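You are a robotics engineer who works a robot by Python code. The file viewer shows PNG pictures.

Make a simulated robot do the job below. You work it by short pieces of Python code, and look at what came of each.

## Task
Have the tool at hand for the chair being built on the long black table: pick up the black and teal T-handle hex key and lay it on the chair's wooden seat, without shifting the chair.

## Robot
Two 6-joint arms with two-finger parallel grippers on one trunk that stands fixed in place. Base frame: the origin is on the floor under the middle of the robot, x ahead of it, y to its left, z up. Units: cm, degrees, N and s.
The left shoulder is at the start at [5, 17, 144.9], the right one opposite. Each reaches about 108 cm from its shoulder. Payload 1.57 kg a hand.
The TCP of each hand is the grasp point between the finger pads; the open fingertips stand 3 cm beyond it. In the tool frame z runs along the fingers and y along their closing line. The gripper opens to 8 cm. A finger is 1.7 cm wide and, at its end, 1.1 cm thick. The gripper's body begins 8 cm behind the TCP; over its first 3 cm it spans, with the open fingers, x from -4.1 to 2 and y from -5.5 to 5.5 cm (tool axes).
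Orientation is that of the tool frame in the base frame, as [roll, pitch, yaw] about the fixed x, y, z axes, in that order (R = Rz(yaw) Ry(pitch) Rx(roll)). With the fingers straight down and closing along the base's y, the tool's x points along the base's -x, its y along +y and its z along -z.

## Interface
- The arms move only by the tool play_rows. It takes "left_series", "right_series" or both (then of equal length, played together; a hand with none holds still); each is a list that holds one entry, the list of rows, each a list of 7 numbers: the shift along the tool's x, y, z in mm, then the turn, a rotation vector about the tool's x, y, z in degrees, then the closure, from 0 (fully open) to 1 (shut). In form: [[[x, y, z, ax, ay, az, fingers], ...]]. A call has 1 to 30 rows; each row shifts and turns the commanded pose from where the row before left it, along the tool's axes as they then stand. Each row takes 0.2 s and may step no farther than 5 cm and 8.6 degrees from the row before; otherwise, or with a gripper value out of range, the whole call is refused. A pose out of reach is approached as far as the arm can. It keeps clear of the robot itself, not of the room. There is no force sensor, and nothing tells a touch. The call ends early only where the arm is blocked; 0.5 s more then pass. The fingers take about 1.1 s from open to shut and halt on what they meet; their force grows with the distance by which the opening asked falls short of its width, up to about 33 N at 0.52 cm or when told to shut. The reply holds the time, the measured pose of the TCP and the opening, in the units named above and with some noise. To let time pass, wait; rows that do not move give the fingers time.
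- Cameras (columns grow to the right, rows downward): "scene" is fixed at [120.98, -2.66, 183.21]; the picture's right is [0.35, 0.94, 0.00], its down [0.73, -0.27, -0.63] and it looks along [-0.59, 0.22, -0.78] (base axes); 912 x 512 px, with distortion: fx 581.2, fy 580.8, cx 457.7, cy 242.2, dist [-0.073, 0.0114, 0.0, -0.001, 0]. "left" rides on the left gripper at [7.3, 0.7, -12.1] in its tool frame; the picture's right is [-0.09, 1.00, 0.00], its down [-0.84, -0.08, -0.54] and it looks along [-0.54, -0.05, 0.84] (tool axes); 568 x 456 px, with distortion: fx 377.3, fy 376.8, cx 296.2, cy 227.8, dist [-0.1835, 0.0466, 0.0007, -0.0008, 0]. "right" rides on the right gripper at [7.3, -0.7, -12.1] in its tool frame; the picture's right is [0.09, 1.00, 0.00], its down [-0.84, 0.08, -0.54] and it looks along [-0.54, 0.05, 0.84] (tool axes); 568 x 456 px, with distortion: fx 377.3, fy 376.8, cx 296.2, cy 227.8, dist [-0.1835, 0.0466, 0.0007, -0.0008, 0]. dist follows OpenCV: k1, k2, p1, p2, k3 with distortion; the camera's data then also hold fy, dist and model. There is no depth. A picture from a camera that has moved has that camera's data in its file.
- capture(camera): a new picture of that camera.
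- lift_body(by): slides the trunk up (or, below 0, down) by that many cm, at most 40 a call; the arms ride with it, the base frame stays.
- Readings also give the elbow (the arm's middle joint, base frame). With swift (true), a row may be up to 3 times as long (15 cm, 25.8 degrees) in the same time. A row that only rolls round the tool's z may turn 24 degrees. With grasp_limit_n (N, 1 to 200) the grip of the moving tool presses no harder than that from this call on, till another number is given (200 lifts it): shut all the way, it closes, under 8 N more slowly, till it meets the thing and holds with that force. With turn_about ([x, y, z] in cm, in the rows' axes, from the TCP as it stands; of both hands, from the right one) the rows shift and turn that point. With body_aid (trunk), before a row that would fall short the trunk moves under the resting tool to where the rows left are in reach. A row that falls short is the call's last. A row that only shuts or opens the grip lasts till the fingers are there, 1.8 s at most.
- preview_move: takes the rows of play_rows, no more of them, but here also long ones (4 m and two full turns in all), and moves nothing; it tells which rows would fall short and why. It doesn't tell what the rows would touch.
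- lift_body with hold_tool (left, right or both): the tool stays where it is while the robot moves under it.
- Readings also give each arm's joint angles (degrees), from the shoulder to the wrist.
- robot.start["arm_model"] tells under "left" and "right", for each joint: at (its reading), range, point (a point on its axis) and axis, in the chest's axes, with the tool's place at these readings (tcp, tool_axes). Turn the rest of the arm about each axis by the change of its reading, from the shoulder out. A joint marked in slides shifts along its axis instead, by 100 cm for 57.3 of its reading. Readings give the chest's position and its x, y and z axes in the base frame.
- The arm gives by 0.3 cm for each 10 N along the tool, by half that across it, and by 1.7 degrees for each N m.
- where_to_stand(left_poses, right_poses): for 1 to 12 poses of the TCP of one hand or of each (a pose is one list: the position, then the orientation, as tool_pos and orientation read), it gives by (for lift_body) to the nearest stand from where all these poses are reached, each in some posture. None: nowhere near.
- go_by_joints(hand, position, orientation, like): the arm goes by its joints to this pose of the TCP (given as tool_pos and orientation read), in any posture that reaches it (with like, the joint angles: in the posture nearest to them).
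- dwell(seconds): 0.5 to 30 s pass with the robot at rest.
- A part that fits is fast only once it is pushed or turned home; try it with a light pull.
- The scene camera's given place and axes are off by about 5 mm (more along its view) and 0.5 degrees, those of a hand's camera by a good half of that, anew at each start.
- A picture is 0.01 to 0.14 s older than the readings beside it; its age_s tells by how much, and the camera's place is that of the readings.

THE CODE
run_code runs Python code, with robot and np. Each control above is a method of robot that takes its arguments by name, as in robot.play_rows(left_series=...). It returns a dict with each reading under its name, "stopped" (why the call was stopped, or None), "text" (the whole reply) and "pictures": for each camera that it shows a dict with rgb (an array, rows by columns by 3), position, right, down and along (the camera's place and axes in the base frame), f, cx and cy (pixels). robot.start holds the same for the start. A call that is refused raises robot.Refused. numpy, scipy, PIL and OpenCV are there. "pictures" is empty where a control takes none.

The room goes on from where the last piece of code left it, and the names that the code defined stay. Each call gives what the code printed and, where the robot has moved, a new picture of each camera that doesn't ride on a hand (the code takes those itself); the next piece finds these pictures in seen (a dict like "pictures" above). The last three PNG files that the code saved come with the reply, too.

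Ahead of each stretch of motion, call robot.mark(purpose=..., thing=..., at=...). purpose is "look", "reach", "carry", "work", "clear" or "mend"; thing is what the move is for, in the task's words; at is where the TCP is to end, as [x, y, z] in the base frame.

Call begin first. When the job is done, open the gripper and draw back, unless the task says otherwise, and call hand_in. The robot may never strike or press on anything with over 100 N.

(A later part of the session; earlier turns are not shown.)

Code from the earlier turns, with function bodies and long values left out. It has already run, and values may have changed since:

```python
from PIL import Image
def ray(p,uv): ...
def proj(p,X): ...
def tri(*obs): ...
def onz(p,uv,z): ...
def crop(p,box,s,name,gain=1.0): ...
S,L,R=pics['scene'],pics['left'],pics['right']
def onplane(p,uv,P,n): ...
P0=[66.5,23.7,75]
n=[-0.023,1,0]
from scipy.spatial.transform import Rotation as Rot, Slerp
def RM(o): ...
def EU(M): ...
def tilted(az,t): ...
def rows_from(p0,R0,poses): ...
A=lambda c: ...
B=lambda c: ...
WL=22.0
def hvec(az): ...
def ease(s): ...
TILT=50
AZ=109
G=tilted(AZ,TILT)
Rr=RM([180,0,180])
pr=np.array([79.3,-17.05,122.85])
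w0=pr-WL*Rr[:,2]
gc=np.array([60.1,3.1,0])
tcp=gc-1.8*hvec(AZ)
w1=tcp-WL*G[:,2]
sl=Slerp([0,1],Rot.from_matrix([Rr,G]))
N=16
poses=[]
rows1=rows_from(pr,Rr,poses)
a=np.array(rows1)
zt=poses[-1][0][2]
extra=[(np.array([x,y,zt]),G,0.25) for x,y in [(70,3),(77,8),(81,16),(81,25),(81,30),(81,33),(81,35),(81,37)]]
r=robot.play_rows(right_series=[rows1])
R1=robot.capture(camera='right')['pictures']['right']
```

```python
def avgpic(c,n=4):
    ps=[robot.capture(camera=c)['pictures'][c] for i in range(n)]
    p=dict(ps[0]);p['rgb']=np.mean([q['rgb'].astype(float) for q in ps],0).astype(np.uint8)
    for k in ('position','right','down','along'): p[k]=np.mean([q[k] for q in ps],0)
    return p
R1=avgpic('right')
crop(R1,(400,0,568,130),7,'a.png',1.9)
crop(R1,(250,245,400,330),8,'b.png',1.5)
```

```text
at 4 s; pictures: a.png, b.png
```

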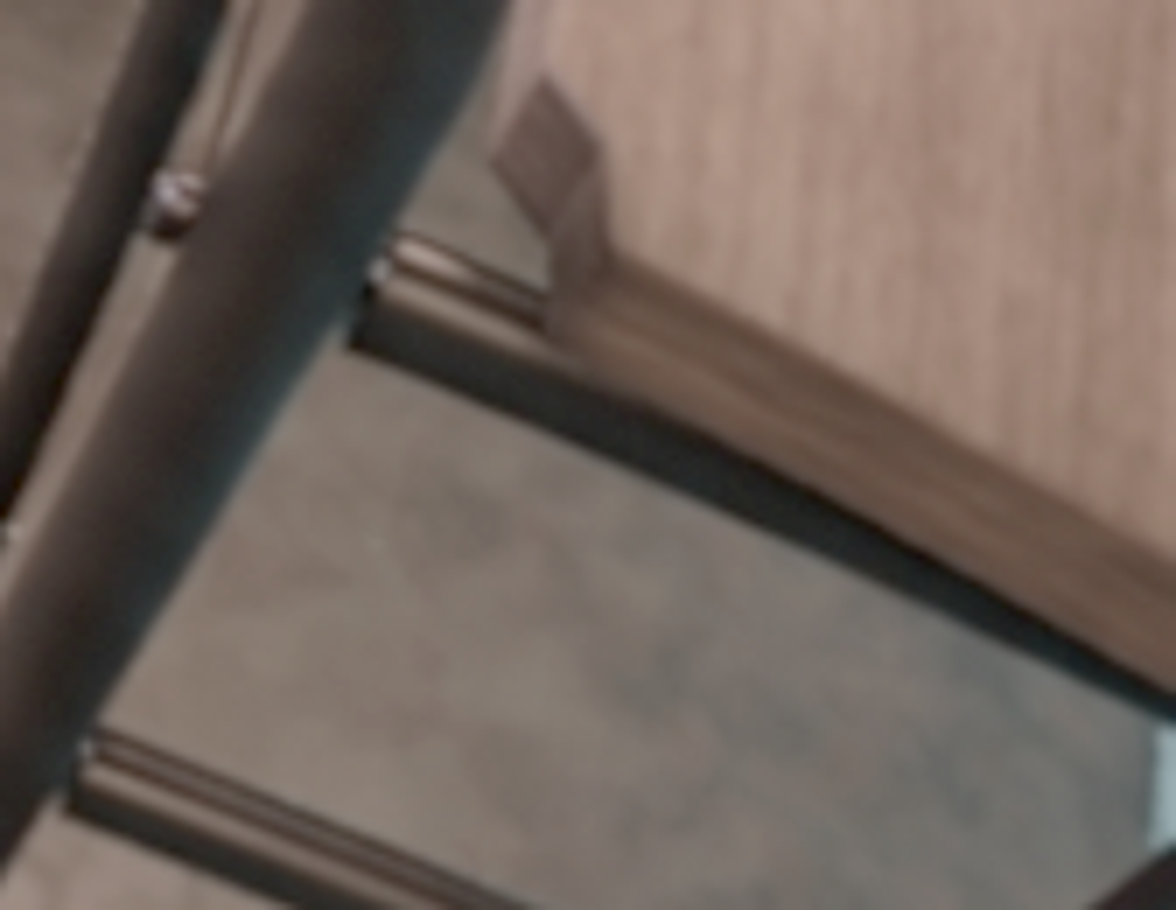

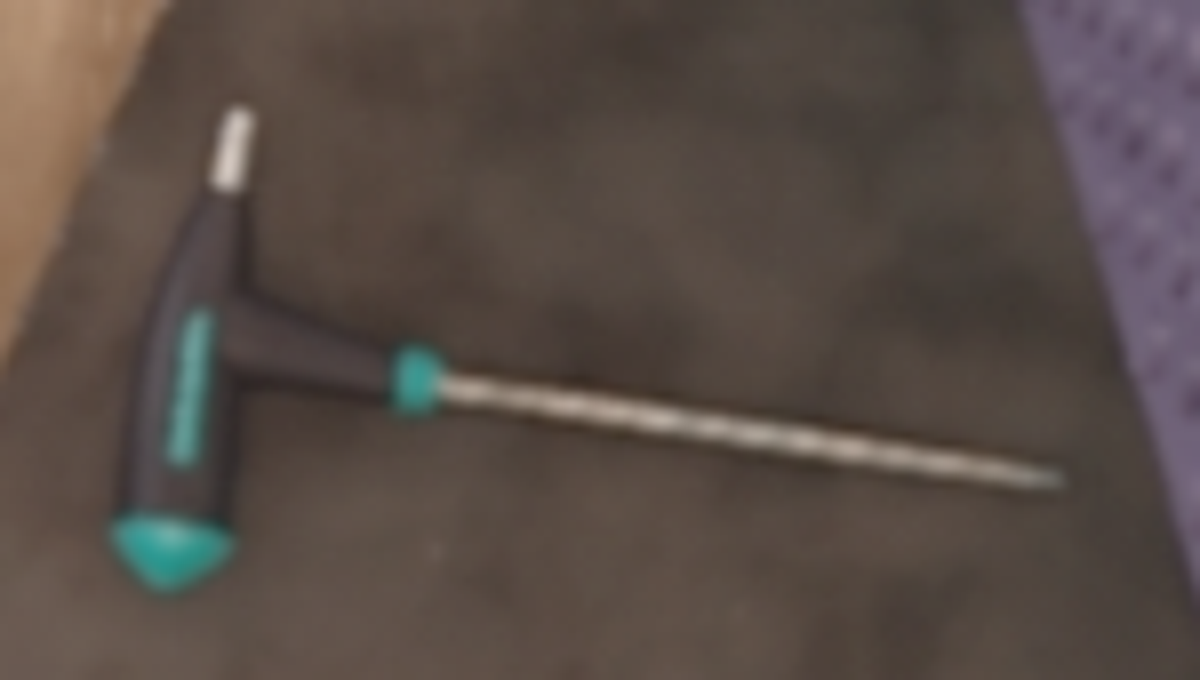

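```python
C=lambda c:(400+c[0]/7-.5,c[1]/7-.5)
D=lambda c:(250+c[0]/8-.5,245+c[1]/8-.5)
La=lambda c:(140+c[0]/5-0.5,70+c[1]/5-0.5)
Sa=lambda c:(320+c[0]/6-0.5,280+c[1]/6-0.5)
print('notch outer',tri((S,B((158,1103))),(R1,C((615,250)))))
print('notch inner',tri((S,B((232,1045))),(R1,C((545,75)))))
for nm,s,l,r_ in [('short',(574,280),(611,175),(241,110)),('collar',(514,451),(512,368),(418,380)),('tip',(758,808),(677,738),(1062,480)),('stripeA',(374,371),(362,273),(181,466)),('stripeB',(455,325),(463,231),(203,310))]:
    print(nm,tri((S,Sa(s)),(L,La(l)),(R1,D(r_))),tri((L,La(l)),(R1,D(r_))),tri((S,Sa(s)),(R1,D(r_))))
for c in [(112,535),(235,540),(240,380),(140,370),(168,592)]: print(c,onz(R1,D(c),76))
```

```text
notch outer (array([ 68.23,  23.12, 124.51]), [0.24, 0.24])
notch inner (array([ 67.01,  25.57, 124.48]), [0.25, 0.25])
short (array([57.98, 11.21, 76.12]), [0.32, 0.36, 0.44]) (array([57.7 , 11.06, 77.83]), [0.0, 0.0]) (array([57.54, 11.59, 74.85]), [0.11, 0.11])
collar (array([63.96,  7.11, 76.41]), [0.26, 0.29, 0.27]) (array([63.67,  7.04, 77.54]), [0.02, 0.02]) (array([63.75,  7.35, 75.59]), [0.01, 0.01])
tip (array([78.71, 10.71, 75.94]), [0.22, 0.31, 0.38]) (array([78.03, 10.61, 77.39]), [0.0, 0.0]) (array([78.6 , 10.97, 75.13]), [0.1, 0.1])
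stripeA (array([59.91,  3.23, 77.62]), [0.44, 0.39, 0.29]) (array([59.65,  3.13, 78.8 ]), [0.01, 0.01]) (array([59.58,  3.5 , 76.48]), [0.14, 0.14])
stripeB (array([58.99,  6.53, 77.33]), [0.33, 0.35, 0.33]) (array([58.74,  6.45, 78.65]), [0.01, 0.01]) (array([58.64,  6.82, 76.21]), [0.01, 0.01])
(112, 535) [58.78  1.39 76.  ]
(235, 540) [61.34  2.36 76.  ]
(240, 380) [60.03  5.71 76.  ]
(140, 370) [57.87  5.03 76.  ]
(168, 592) [60.42  0.72 76.  ]
at 4 s; pictures: none, as the robot has not moved
```

```python
r=robot.lift_body(by=-40);print(r['text'])
R2=avgpic('right');L2=avgpic('left')
crop(R2,(0,0,568,456),2,'a.png',1.3)
crop(L2,(0,0,568,456),2,'b.png',1.3)
print(R2['position'],L2['position'])
```

```text
t: 9.0
left_tool_pos: [51.01, 17.03, 82.89]
left_orientation: [-180.0, 0.0, 180.0]
left_gripper_width: 7.99
left_joint angles: [0.0, 0.0, 1.7, 1.7, 0.0, -90.0, 0.0]
left_elbow: [40.71, 16.81, 104.92]
right_tool_pos: [60.67, 1.46, 90.64]
right_orientation: [179.8, -49.9, 109.1]
right_gripper_width: 6.05
right_joint angles: [-2.3, 0.0, 4.9, 7.3, 48.8, -102.7, 78.9]
right_elbow: [55.95, -14.79, 105.01]
trunk travel left (down, up): [-55.4, 41.6]
chest position: [0.06, -0.0, 104.83]
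chest axes: [[1.0, 0.0, -0.0004], [0.0, 1.0, -0.0001], [0.0004, 0.0001, 1.0]]
[ 61.55  -3.2  104.16] [43.63 17.7  94.89]
at 9 s; pictures: scene, a.png, b.png
```

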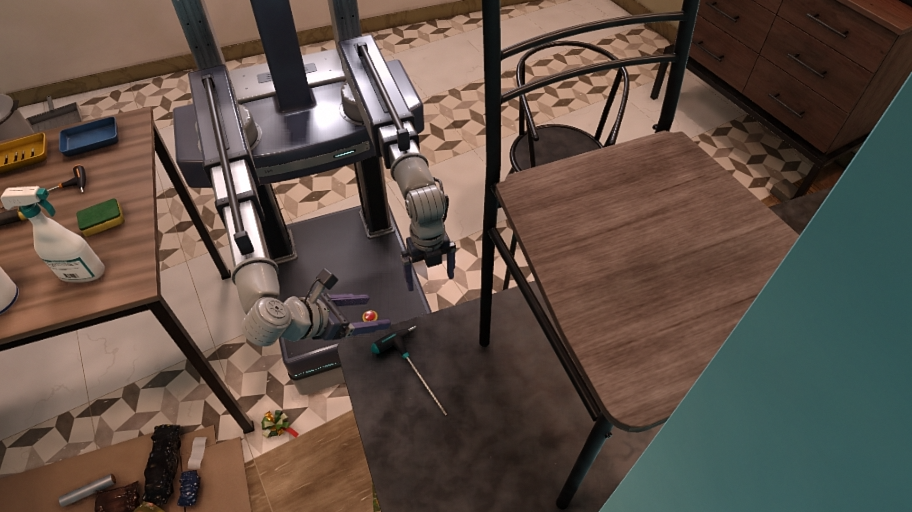

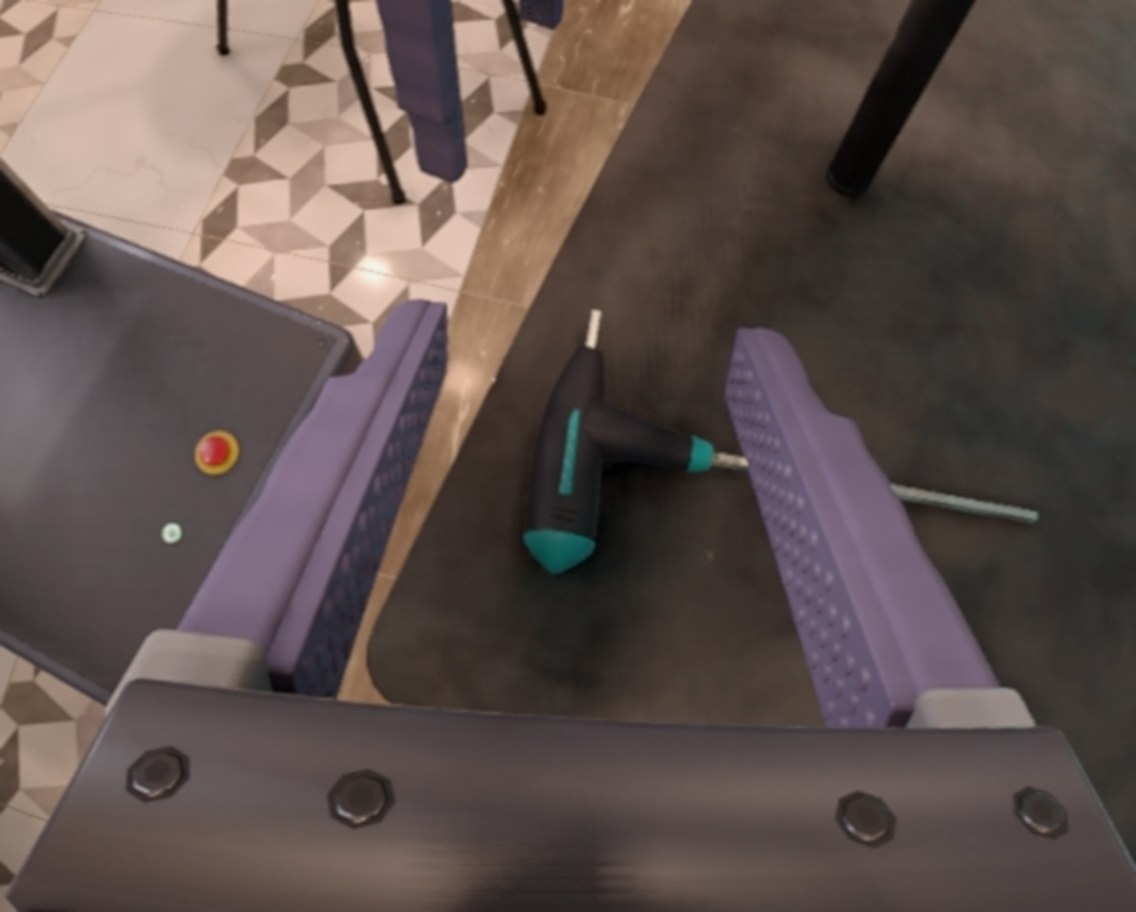

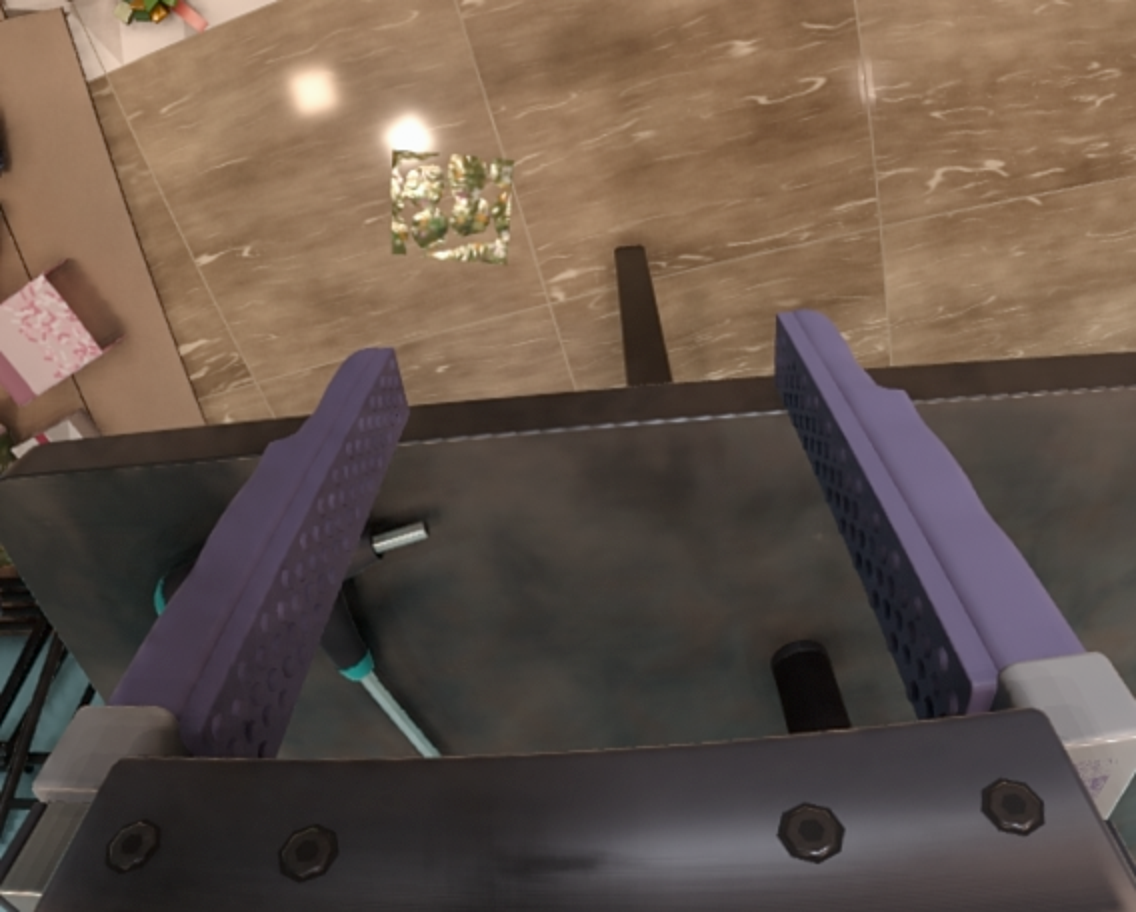

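```python
crop(R2,(240,145,390,295),7,'a.png',1.7)
crop(L2,(150,245,270,385),7,'b.png',1.6)
crop(R2,(390,60,540,280),5,'c.png',1.9)
```

```text
at 9 s; pictures: a.png, b.png, c.png
```

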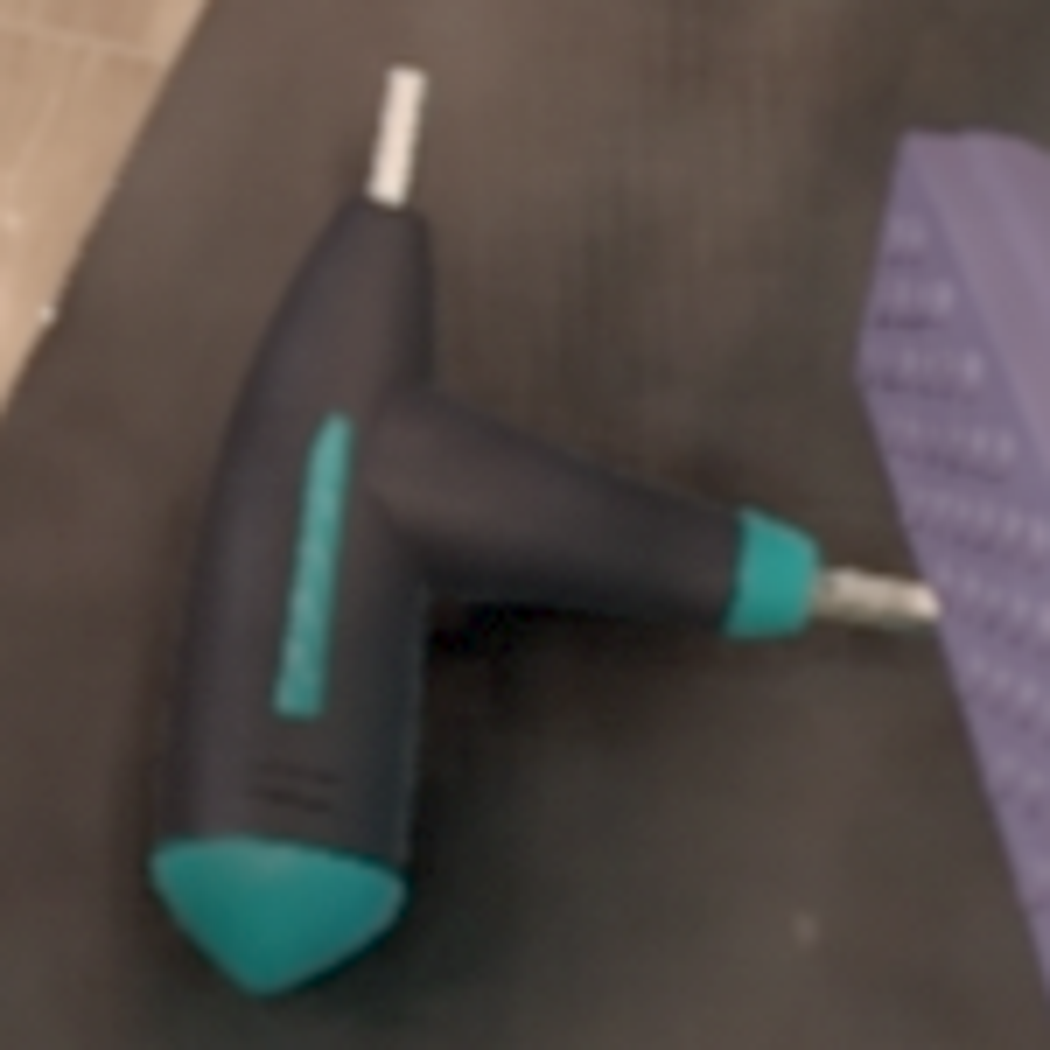

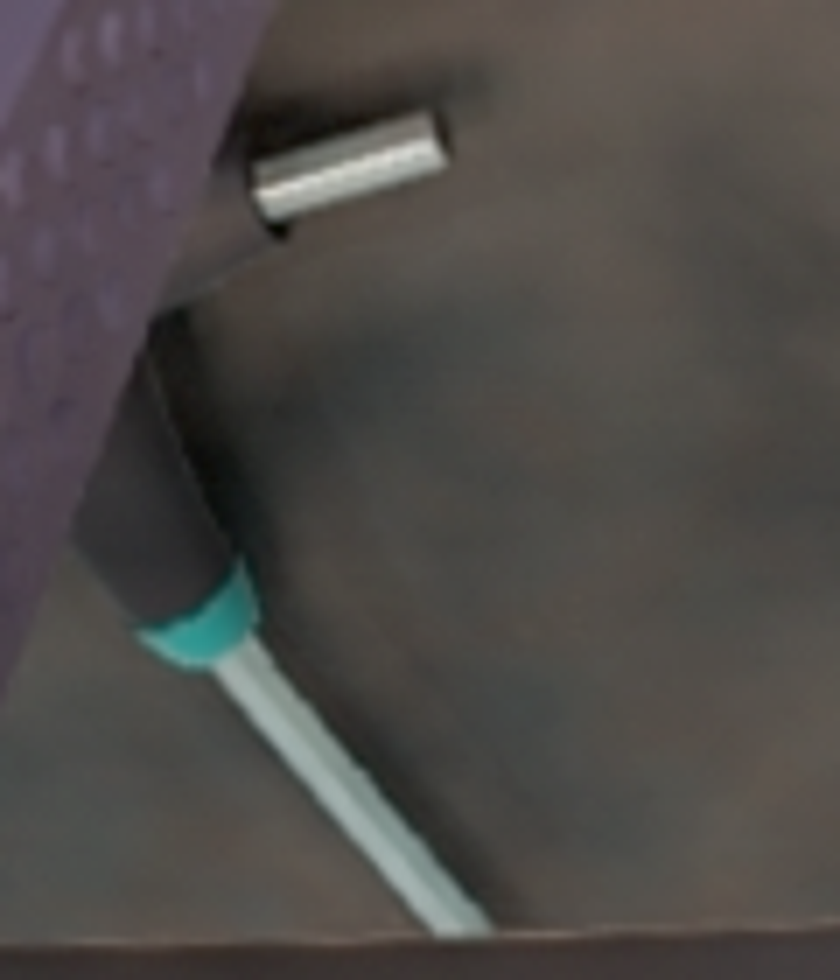

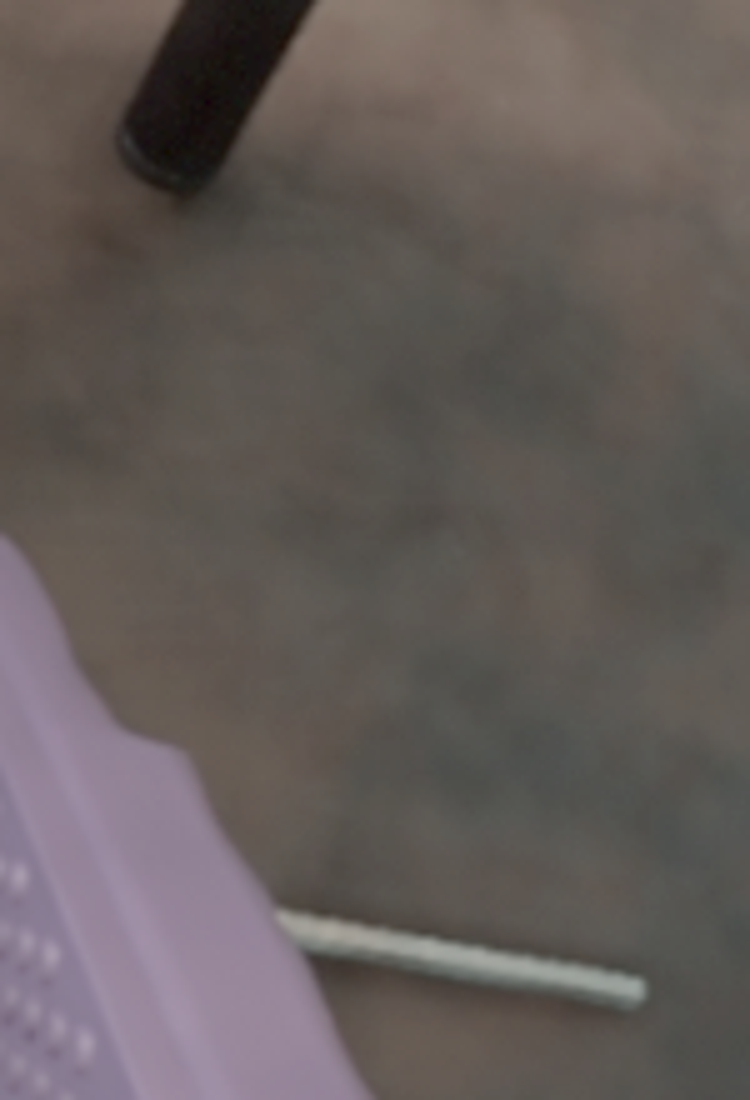

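```python
from scipy.optimize import least_squares
E=lambda c:(240+c[0]/7-.5,145+c[1]/7-.5)
F=lambda c:(150+c[0]/7-.5,245+c[1]/7-.5)
H=lambda c:(390+c[0]/5-.5,60+c[1]/5-.5)
h2=lambda c:(c[0]/2-.5,c[1]/2-.5)
views={'S':(S,'s'),'L':(L,'l'),'R':(R,'r'),'R1':(R1,'r'),'R2':(R2,'r'),'L2':(L2,'l')}
obs={
'short':{'S':Sa((574,280)),'L':La((611,175)),'R1':D((241,110)),'R2':E((408,72)),'L2':F((441,135))},
'shortbase':{'S':Sa((532,300)),'L':La((555,193)),'R1':D((227,192)),'R2':E((386,205)),'L2':F((262,196))},
'collarend':{'S':Sa((521,464)),'L':La((518,384)),'R1':D((441,385)),'R2':E((815,588)),'L2':F((228,642))},
'tip':{'S':Sa((758,808)),'L':La((677,738)),'R1':D((1064,480)),'R2':H((646,994)),'R':(471,71)},
'stripeA':{'S':Sa((374,371)),'L':La((362,273)),'R1':D((181,466)),'R2':E((297,714))},
'stripeB':{'S':Sa((455,325)),'L':La((463,231)),'R1':D((203,310)),'R2':E((338,415))},
'spot':{'S':Sa((441,542)),'L':La((427,421)),'R1':D((437,548)),'R2':E((806,928))},
'foot':{'S':Sa((987,378)),'L':La((1018,375)),'R1':h2((688,438)),'R2':H((165,158)),'L2':h2((798,661))},
'n1':{'S':B((158,1103)),'R1':C((615,250))},
'n2':{'S':B((232,1045)),'R1':C((545,75))},
}
def adj(p,e):
    M=np.stack([p['right'],p['down'],p['along']],1)
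    q=dict(p);q['position']=p['position']+M@e[:3]
    M2=M@Rot.from_rotvec(e[3:],degrees=True).as_matrix()
    q['right'],q['down'],q['along']=M2.T
    return q
def solve(obs,views,extra=None):
    names=list(obs);X0=[tri(*[(views[v][0],uv) for v,uv in obs[k].items()])[0] for k in names]
    def unpack(x): return {'s':x[:6],'l':x[6:12],'r':x[12:18]},x[18:].reshape(-1,3)
    def res(x):
        e,X=unpack(x);out=[]
        V={k:adj(p,e[c]) for k,(p,c) in views.items()}
        for k,P in zip(names,X):
            for v,uv in obs[k].items(): out+=list((proj(V[v],P)[0]-uv)/(1.2 if k=='foot' or v in('R2','L2') else 0.6))
        out+=list(e['s']/[.35,.35,.7,.35,.35,.35])+list(e['l']/[.2,.2,.3,.2,.2,.2])+list(e['r']/[.2,.2,.3,.2,.2,.2])
        if extra: out+=extra(e,V)
        return np.array(out)
    s=least_squares(res,np.r_[np.zeros(18),np.ravel(X0)],loss='soft_l1')
    e,X=unpack(s.x);cov=np.linalg.inv(s.jac.T@s.jac);sd=np.sqrt(np.diag(cov))[18:].reshape(-1,3)
    print({k:v.round(2) for k,v in e.items()},'cost',s.cost)
    for k,P,d in zip(names,X,sd): print(k,P.round(2),d.round(2))
    return e,dict(zip(names,X))
e,X=solve(obs,views)
# finger tips in the right picture
tp=np.array(r['right_tool_pos']);Q=RM(r['right_orientation'])
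for p in (R2,adj(R2,e['r'])):
    print([proj(p,tp+Q@np.array([sx*.85,sy*3.025,3]))[0].round(1).tolist() for sy in(-1,1) for sx in(1,-1)])
print('seen right finger',E((905,132)),E((857,375)))
R2a=adj(R2,e['r'])
for c in [(150,865),(405,885),(428,590),(190,590),(168,740),(418,760),(262,995)]: print(c,onz(R2a,E(c),X['short'][2]+0.1))
print('table edge',onz(adj(L2,e['l']),h2((600,427)),X['spot'][2]),onz(R2a,h2((600,180)),X['spot'][2]))
```

```text
{'s': array([ 0.01, -0.11, -0.6 ,  0.1 , -0.15, -0.24]), 'l': array([0.07, 0.03, 0.  , 0.21, 0.19, 0.13]), 'r': array([-0.17,  0.11,  0.25, -0.16,  0.26, -0.02])} cost 9.316233831352719
short [57.89 11.2  76.06] [0.14 0.15 0.25]
shortbase [58.31  9.4  76.22] [0.14 0.15 0.24]
collarend [64.48  7.22 76.09] [0.14 0.15 0.24]
tip [78.7  10.71 75.84] [0.12 0.15 0.27]
stripeA [59.84  3.17 77.53] [0.15 0.15 0.31]
stripeB [58.93  6.49 77.24] [0.15 0.15 0.29]
spot [65.82  3.79 75.32] [0.15 0.15 0.3 ]
foot [66.17 23.67 75.22] [0.16 0.18 0.26]
n1 [ 68.05  22.86 124.62] [0.12 0.23 0.22]
n2 [ 66.84  25.31 124.58] [0.13 0.25 0.23]
[[228.6, 158.0], [228.4, 192.4], [365.7, 170.3], [358.9, 203.6]]
[[229.9, 153.4], [229.5, 188.5], [368.9, 166.1], [361.8, 199.9]]
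seen right finger (368.7857142857143, 163.35714285714286) (361.92857142857144, 198.07142857142856)
(150, 865) [58.98  1.38 76.16]
(405, 885) [61.56  2.26 76.16]
(428, 590) [60.53  5.4  76.16]
(190, 590) [58.14  4.35 76.16]
(168, 740) [58.61  2.71 76.16]
(418, 760) [61.16  3.58 76.16]
(262, 995) [60.62  0.58 76.16]
table edge [55.07 16.99 75.32] [55.33 18.03 75.32]
at 9 s; pictures: none, as the robot has not moved
```

```python
r=robot.lift_body(by=-12.4);print(r['text'])
R3=avgpic('right');L3=avgpic('left')
crop(R3,(160,20,480,300),4,'a.png',1.6)
crop(L3,(0,0,568,456),2,'b.png',1.5)
S3=avgpic('scene');crop(S3,(320,280,480,430),6,'c.png',1.7)
R3a=adj(R3,e['r'])
for k in ('short','shortbase','collarend','stripeA','stripeB','spot'): print(k,((proj(R3a,X[k])[0]+.5-[160,20])*4).round(0))
```

```text
t: 11.0
left_tool_pos: [50.97, 17.09, 70.48]
left_orientation: [-180.0, 0.0, 180.0]
left_gripper_width: 7.99
left_joint angles: [0.0, 0.0, 1.7, 1.7, 0.0, -90.0, 0.0]
left_elbow: [40.95, 17.0, 92.5]
right_tool_pos: [60.61, 1.38, 78.33]
right_orientation: [179.7, -50.1, 109.4]
right_gripper_width: 6.05
right_joint angles: [-2.3, 0.0, 4.9, 7.3, 48.8, -102.7, 78.9]
right_elbow: [56.39, -14.9, 92.52]
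trunk travel left (down, up): [-43.0, 54.0]
chest position: [-0.13, 0.11, 92.37]
chest axes: [[1.0, 0.0, -0.0003], [0.0, 1.0, -0.0001], [0.0003, 0.0001, 1.0]]
short [627. 127.]
shortbase [609. 224.]
collarend [1016.  552.]
stripeA [541. 632.]
stripeB [576. 368.]
spot [1018.  864.]
at 11 s; pictures: scene, a.png, b.png, c.png
```

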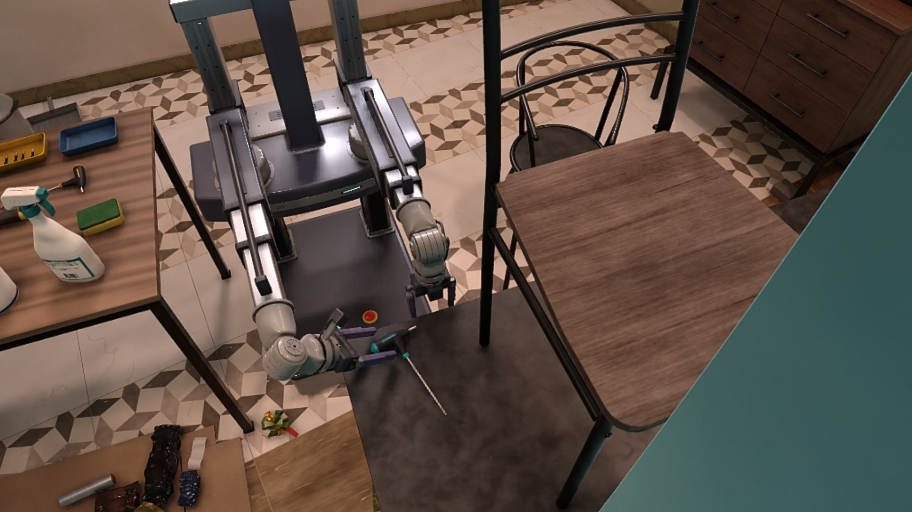

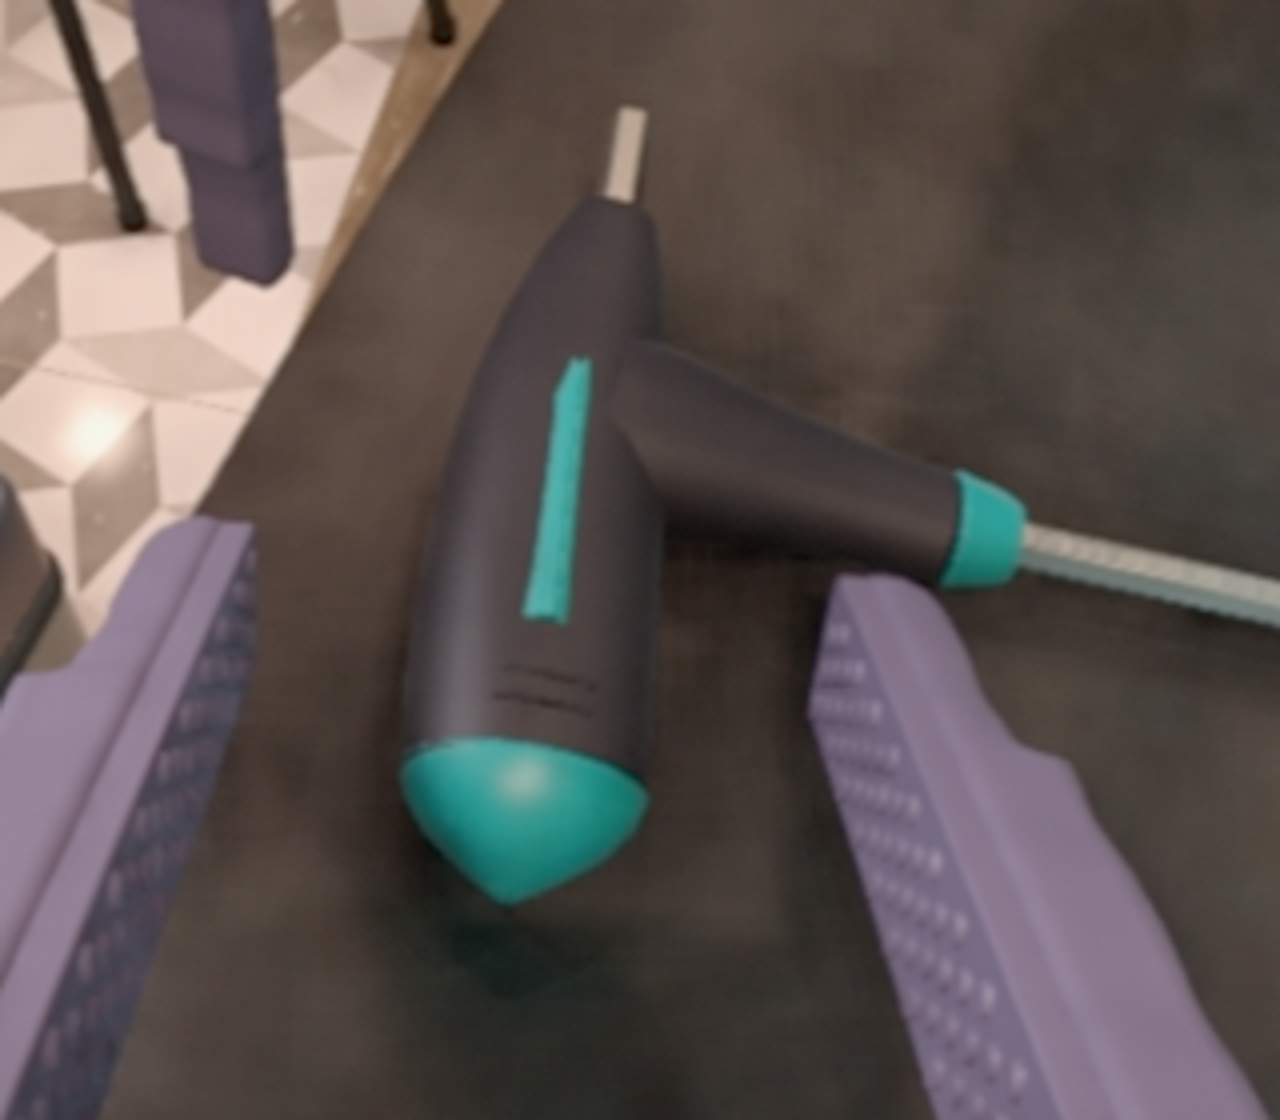

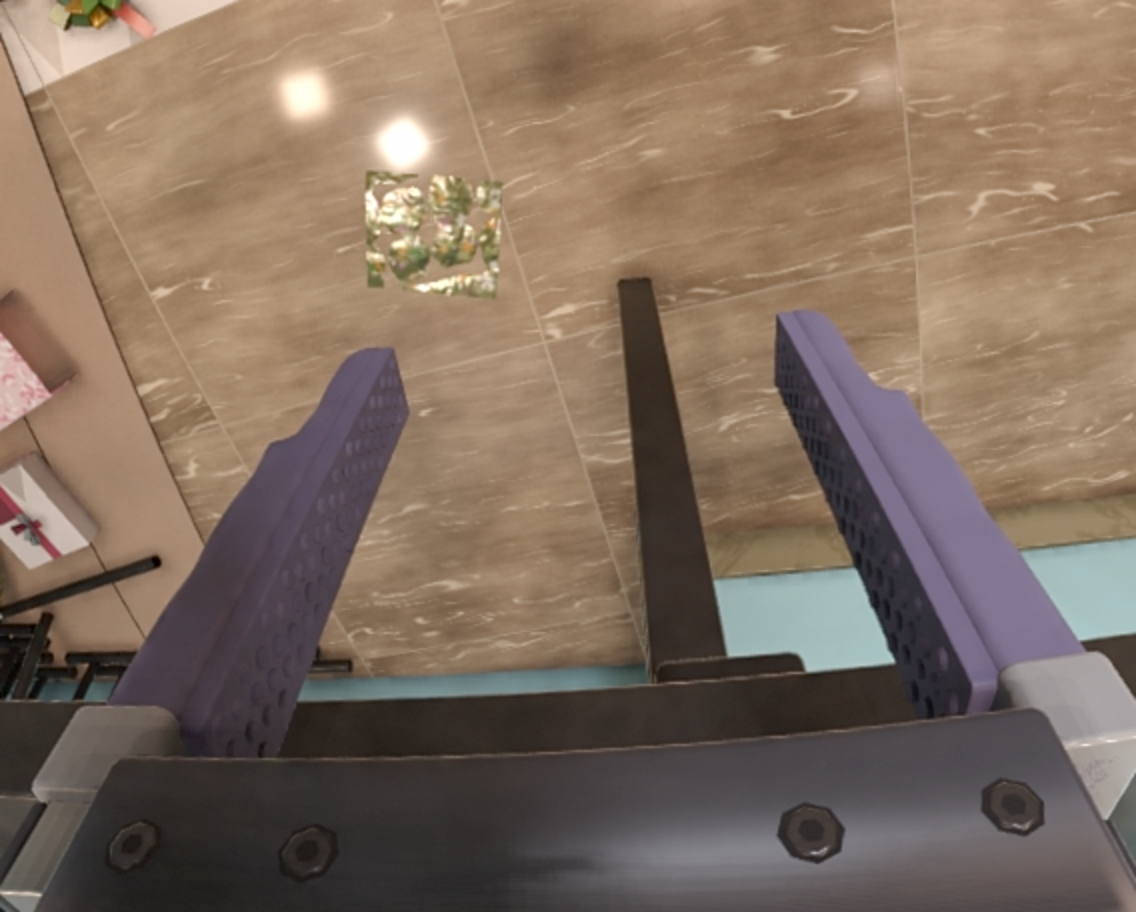

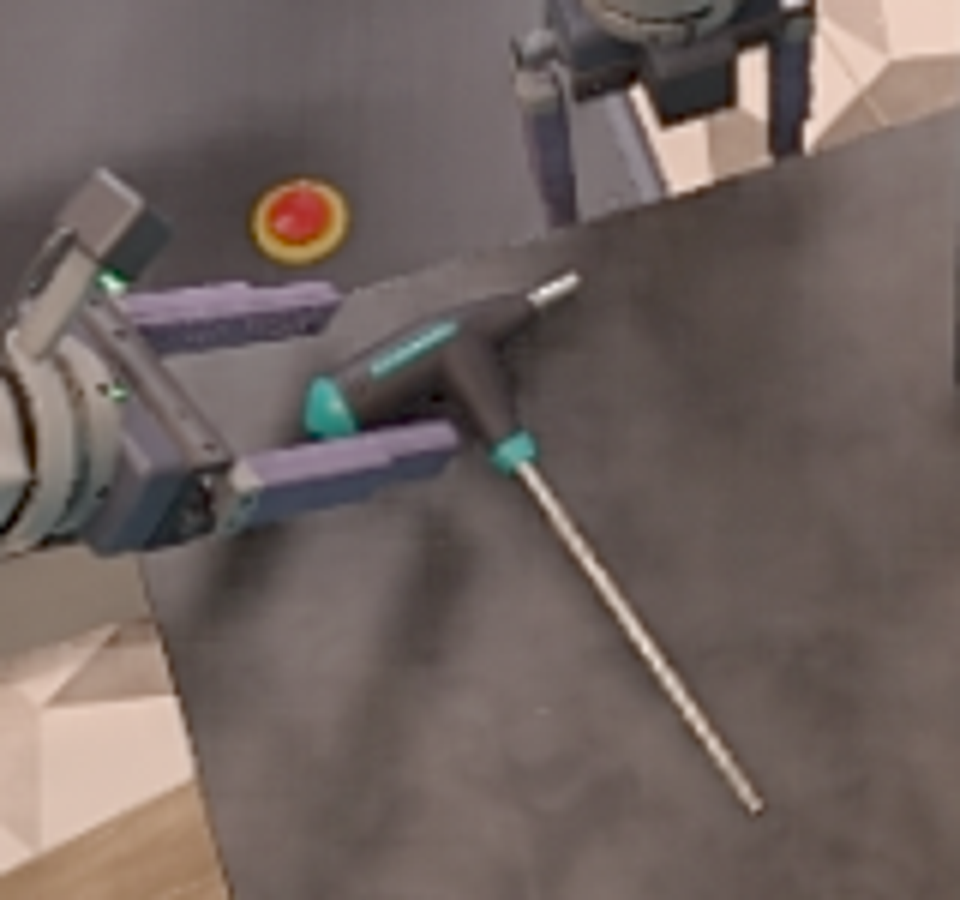

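```python
J=lambda c:(160+c[0]/4-.5,20+c[1]/4-.5)
views['R3']=(R3,'r')
obs['short']['R3']=J((634,112));obs['shortbase']['R3']=J((618,203));obs['collarend']['R3']=J((1024,546));obs['stripeA']['R3']=J((545,618));obs['stripeB']['R3']=J((581,360))
e,X=solve(obs,views)
tp=np.array([60.65,1.42,78.27]);Q=RM([179.75,-50.0,109.25])
Sadj=adj(S,e['s']);R3a=adj(R3,e['r'])
for sy in (-1,1):
    for sx in (1,-1):
        P=tp+Q@np.array([sx*.85,sy*3.025,3]);print(sy,sx,P.round(2),((proj(Sadj,P)[0]+.5-[320,280])*6).round(0),((proj(R3a,P)[0]+.5-[160,20])*4).round(0))
print('tri finger',tri((Sadj,Sa((452,421))),(R3a,J((840,577)))),tri((Sadj,Sa((343,296))),(R3a,J((251,524)))))
```

```text
{'s': array([-0.01, -0.04, -0.44,  0.15, -0.13, -0.14]), 'l': array([0.03, 0.28, 0.02, 0.34, 0.21, 0.14]), 'r': array([-0.17,  0.08,  0.36, -0.15,  0.32, -0.01])} cost 14.450832147954909
short [57.96 11.2  76.32] [0.14 0.15 0.23]
shortbase [58.37  9.45 76.56] [0.14 0.15 0.23]
collarend [64.51  7.23 76.27] [0.13 0.15 0.24]
tip [78.68 10.71 75.94] [0.13 0.15 0.28]
stripeA [59.87  3.21 77.84] [0.15 0.15 0.28]
stripeB [58.98  6.5  77.41] [0.15 0.15 0.25]
spot [65.83  3.81 75.52] [0.15 0.15 0.31]
foot [66.21 23.61 75.37] [0.18 0.19 0.3 ]
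n1 [ 68.06  22.88 124.57] [0.12 0.22 0.23]
n2 [ 66.85  25.33 124.53] [0.12 0.23 0.23]
-1 1 [56.87  3.12 76.98] [346. 312.] [275. 554.]
-1 -1 [57.23  2.09 75.68] [324. 348.] [274. 695.]
1 1 [62.58  5.1  77.  ] [446. 430.] [836. 603.]
1 -1 [62.94  4.07 75.7 ] [424. 466.] [808. 739.]
tri finger (array([62.48,  5.33, 77.23]), [0.06, 0.06]) (array([56.6 ,  3.15, 77.52]), [0.06, 0.06])
at 11 s; pictures: none, as the robot has not moved
```

```python
r=robot.play_rows(right_series=[[[0,0,0,0,0,0,1]]]);print(r['text'])
R4=avgpic('right');crop(R4,(160,20,568,320),3,'a.png',1.6)
```

```text
t: 12.1
left_tool_pos: [50.98, 17.09, 70.47]
left_orientation: [-180.0, 0.0, 180.0]
left_gripper_width: 7.99
left_joint angles: [0.0, 0.0, 1.7, 1.7, 0.0, -90.0, 0.0]
left_elbow: [40.95, 17.0, 92.5]
right_tool_pos: [60.75, 1.41, 78.44]
right_orientation: [179.8, -50.1, 109.3]
right_gripper_width: 2.5
right_joint angles: [-2.3, 0.0, 4.9, 7.3, 48.9, -102.8, 79.0]
right_elbow: [56.31, -14.9, 92.42]
right joints allow a turn about the tool's z of: [90.0, -250.0]
trunk travel left (down, up): [-43.0, 54.0]
chest position: [-0.13, 0.1, 92.37]
chest axes: [[1.0, 0.0, -0.0003], [0.0, 1.0, -0.0001], [0.0003, 0.0001, 1.0]]
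at 12 s; pictures: scene, a.png
```

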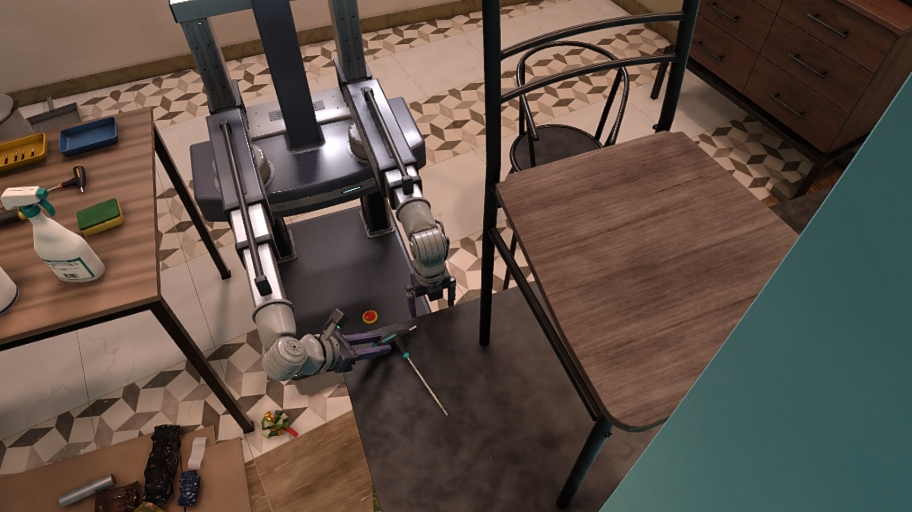

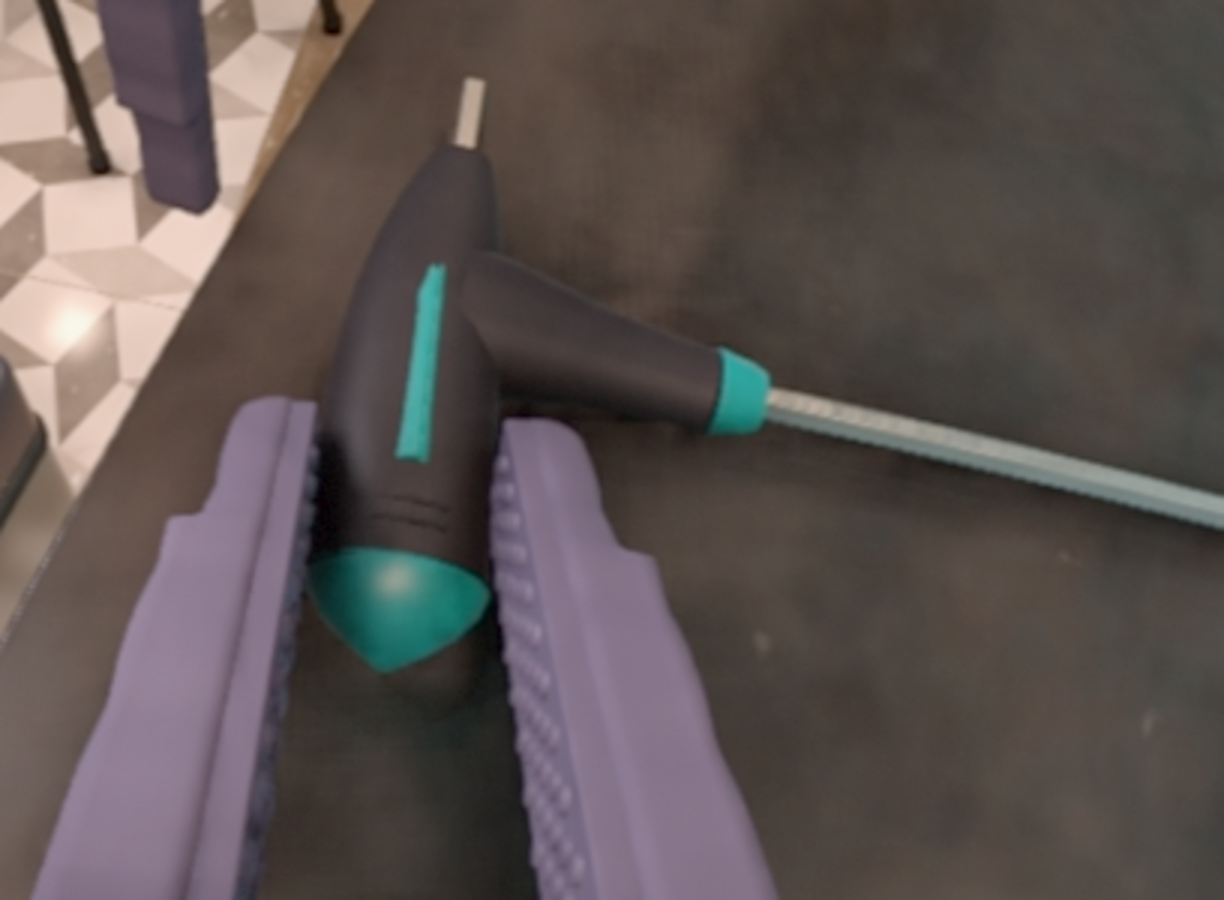

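```python
robot.mark(purpose='carry',thing='black and teal T-handle hex key',at=[78.5,34,127.6])
r=robot.lift_body(by=13.8);print(r['text'])
R5=avgpic('right');crop(R5,(160,20,568,320),3,'a.png',1.6)
```

```text
t: 14.0
left_tool_pos: [50.74, 17.16, 84.19]
left_orientation: [-180.0, 0.0, 180.0]
left_gripper_width: 7.99
left_joint angles: [0.0, 0.0, 1.7, 1.7, 0.0, -90.0, 0.0]
left_elbow: [41.04, 16.96, 106.43]
right_tool_pos: [60.74, 1.37, 92.07]
right_orientation: [180.0, -50.0, 109.3]
right_gripper_width: 2.5
right_joint angles: [-2.3, 0.0, 4.9, 7.3, 48.8, -102.8, 79.0]
right_elbow: [56.21, -15.08, 106.36]
trunk travel left (down, up): [-56.8, 40.2]
chest position: [0.02, -0.06, 106.4]
chest axes: [[1.0, 0.0, -0.0002], [0.0, 1.0, -0.0001], [0.0002, 0.0001, 1.0]]
at 14 s; pictures: scene, a.png
```

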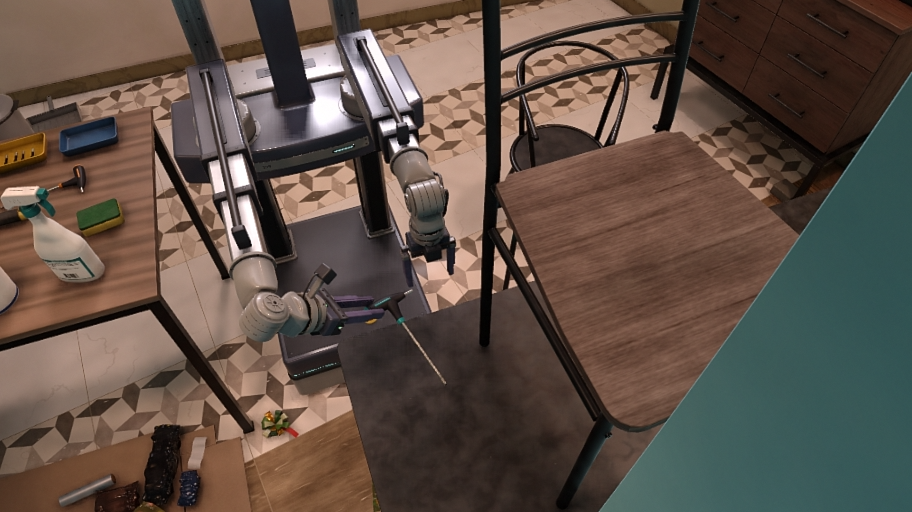

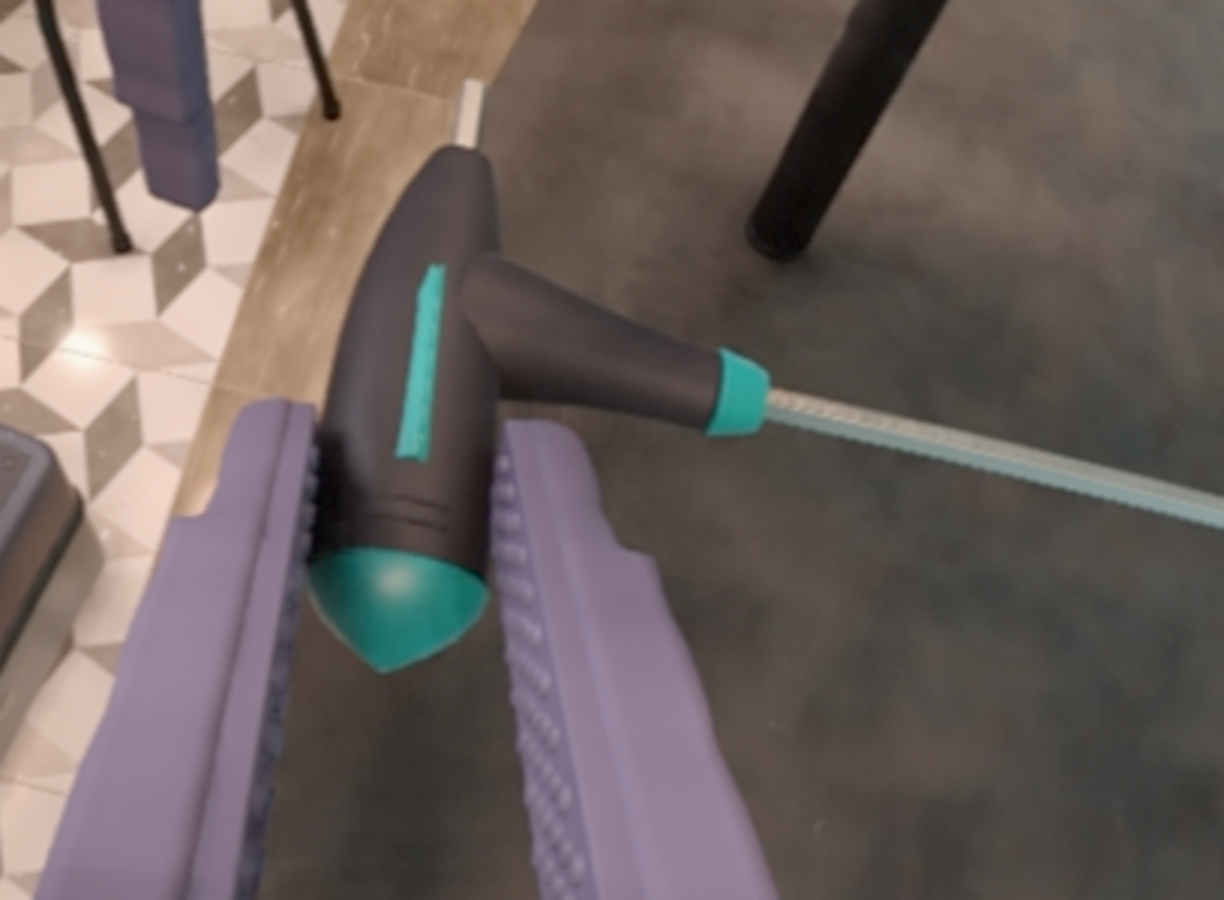

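```python
r=robot.lift_body(by=40);print(r['text'])
R6=avgpic('right');crop(R6,(0,0,568,456),2,'a.png',1.5)
pr=np.array(r['right_tool_pos']);Rr=G.copy()
p0=np.array([60.69,1.40,132.06])
def bez(P,s):
    P=np.array(P,float);return (1-s)**3*P[0]+3*s*(1-s)**2*P[1]+3*s*s*(1-s)*P[2]+s**3*P[3]
AZ2=98
ctrl=[p0,[74,4,p0[2]],[80,14,p0[2]],[79.5,34,p0[2]]]
N=20;poses=[]
for i in range(1,N+1):
    s=ease(i/N);poses.append((bez(ctrl,s),tilted(AZ+(AZ2-AZ)*s,TILT),1))
rows2=rows_from(p0,G,poses)
a=np.array(rows2);print(np.linalg.norm(a[:,:3],axis=1).max())
print(robot.preview_move(right_series=[rows2])['text'])
keyloc={k:G.T@(X[k]-[60.69,1.40,78.3]) for k in ('short','tip','collarend')}
sh=np.array([4.95,-17.05])
for p,Q,g in poses[1::2]:
    w=p-WL*Q[:,2];d=(w[:2]-sh);rr=np.linalg.norm(d);d/=rr
    cr=lambda c:round(float(d[0]*(c[1]-sh[1])-d[1]*(c[0]-sh[0])),1)
    print(p.round(1),'r',rr.round(1),'beam-post',cr((63.2,23.6)),'beam-left',cr((50.9,17.1)),'short',(p+Q@keyloc['short']).round(1),'tip',(p+Q@keyloc['tip']).round(1))
```

```text
t: 19.1
left_tool_pos: [50.87, 16.95, 124.15]
left_orientation: [-180.0, 0.0, 180.0]
left_gripper_width: 7.99
left_joint angles: [0.0, 0.0, 1.7, 1.7, 0.0, -90.0, 0.0]
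left_elbow: [40.99, 16.82, 146.5]
right_tool_pos: [60.74, 1.34, 132.12]
right_orientation: [180.0, -50.1, 109.0]
right_gripper_width: 2.5
right_joint angles: [-2.3, 0.0, 4.9, 7.3, 48.9, -102.8, 79.0]
right_elbow: [56.14, -15.01, 146.37]
trunk travel left (down, up): [-96.8, 0.2]
chest position: [0.06, 0.13, 146.22]
chest axes: [[1.0, 0.0, -0.0004], [0.0, 1.0, -0.0001], [0.0004, 0.0001, 1.0]]
30.451288931561614
every row is in reach
[ 61.8   1.6 132.1] r 62.3 beam-post 38.1 beam-left 32.1 short [ 59.1  11.5 130.1] tip [ 79.8  10.8 129.7]
[ 64.6   2.5 132.1] r 64.9 beam-post 37.5 beam-left 31.7 short [ 62.1  12.3 130.1] tip [ 82.8  11.4 129.7]
[ 68.3   4.1 132.1] r 68.4 beam-post 36.2 beam-left 30.7 short [ 66.   14.1 130.1] tip [ 86.7  12.7 129.7]
[ 72.1   7.  132.1] r 71.9 beam-post 34.1 beam-left 29.0 short [ 70.   17.  130.1] tip [ 90.6  15.1 129.7]
[ 75.3  11.2 132.1] r 75.2 beam-post 31.0 beam-left 26.5 short [ 73.5  21.2 130.1] tip [ 94.1  18.7 129.7]
[ 77.6  16.5 132.1] r 78.0 beam-post 26.9 beam-left 23.3 short [ 76.1  26.6 130.1] tip [ 96.6  23.5 129.7]
[ 78.9  22.4 132.1] r 80.3 beam-post 22.4 beam-left 19.6 short [ 77.7  32.5 130.1] tip [ 98.1  28.9 129.7]
[ 79.4  28.1 132.1] r 82.3 beam-post 18.0 beam-left 16.1 short [ 78.4  38.2 130.1] tip [ 98.8  34.2 129.7]
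[ 79.5  32.3 132.1] r 83.7 beam-post 14.6 beam-left 13.5 short [ 78.7  42.5 130.1] tip [ 98.9  38.2 129.7]
[ 79.5  34.  132.1] r 84.2 beam-post 13.3 beam-left 12.4 short [ 78.7  44.1 130.1] tip [ 98.9  39.7 129.7]
at 19 s; pictures: scene, a.png
```

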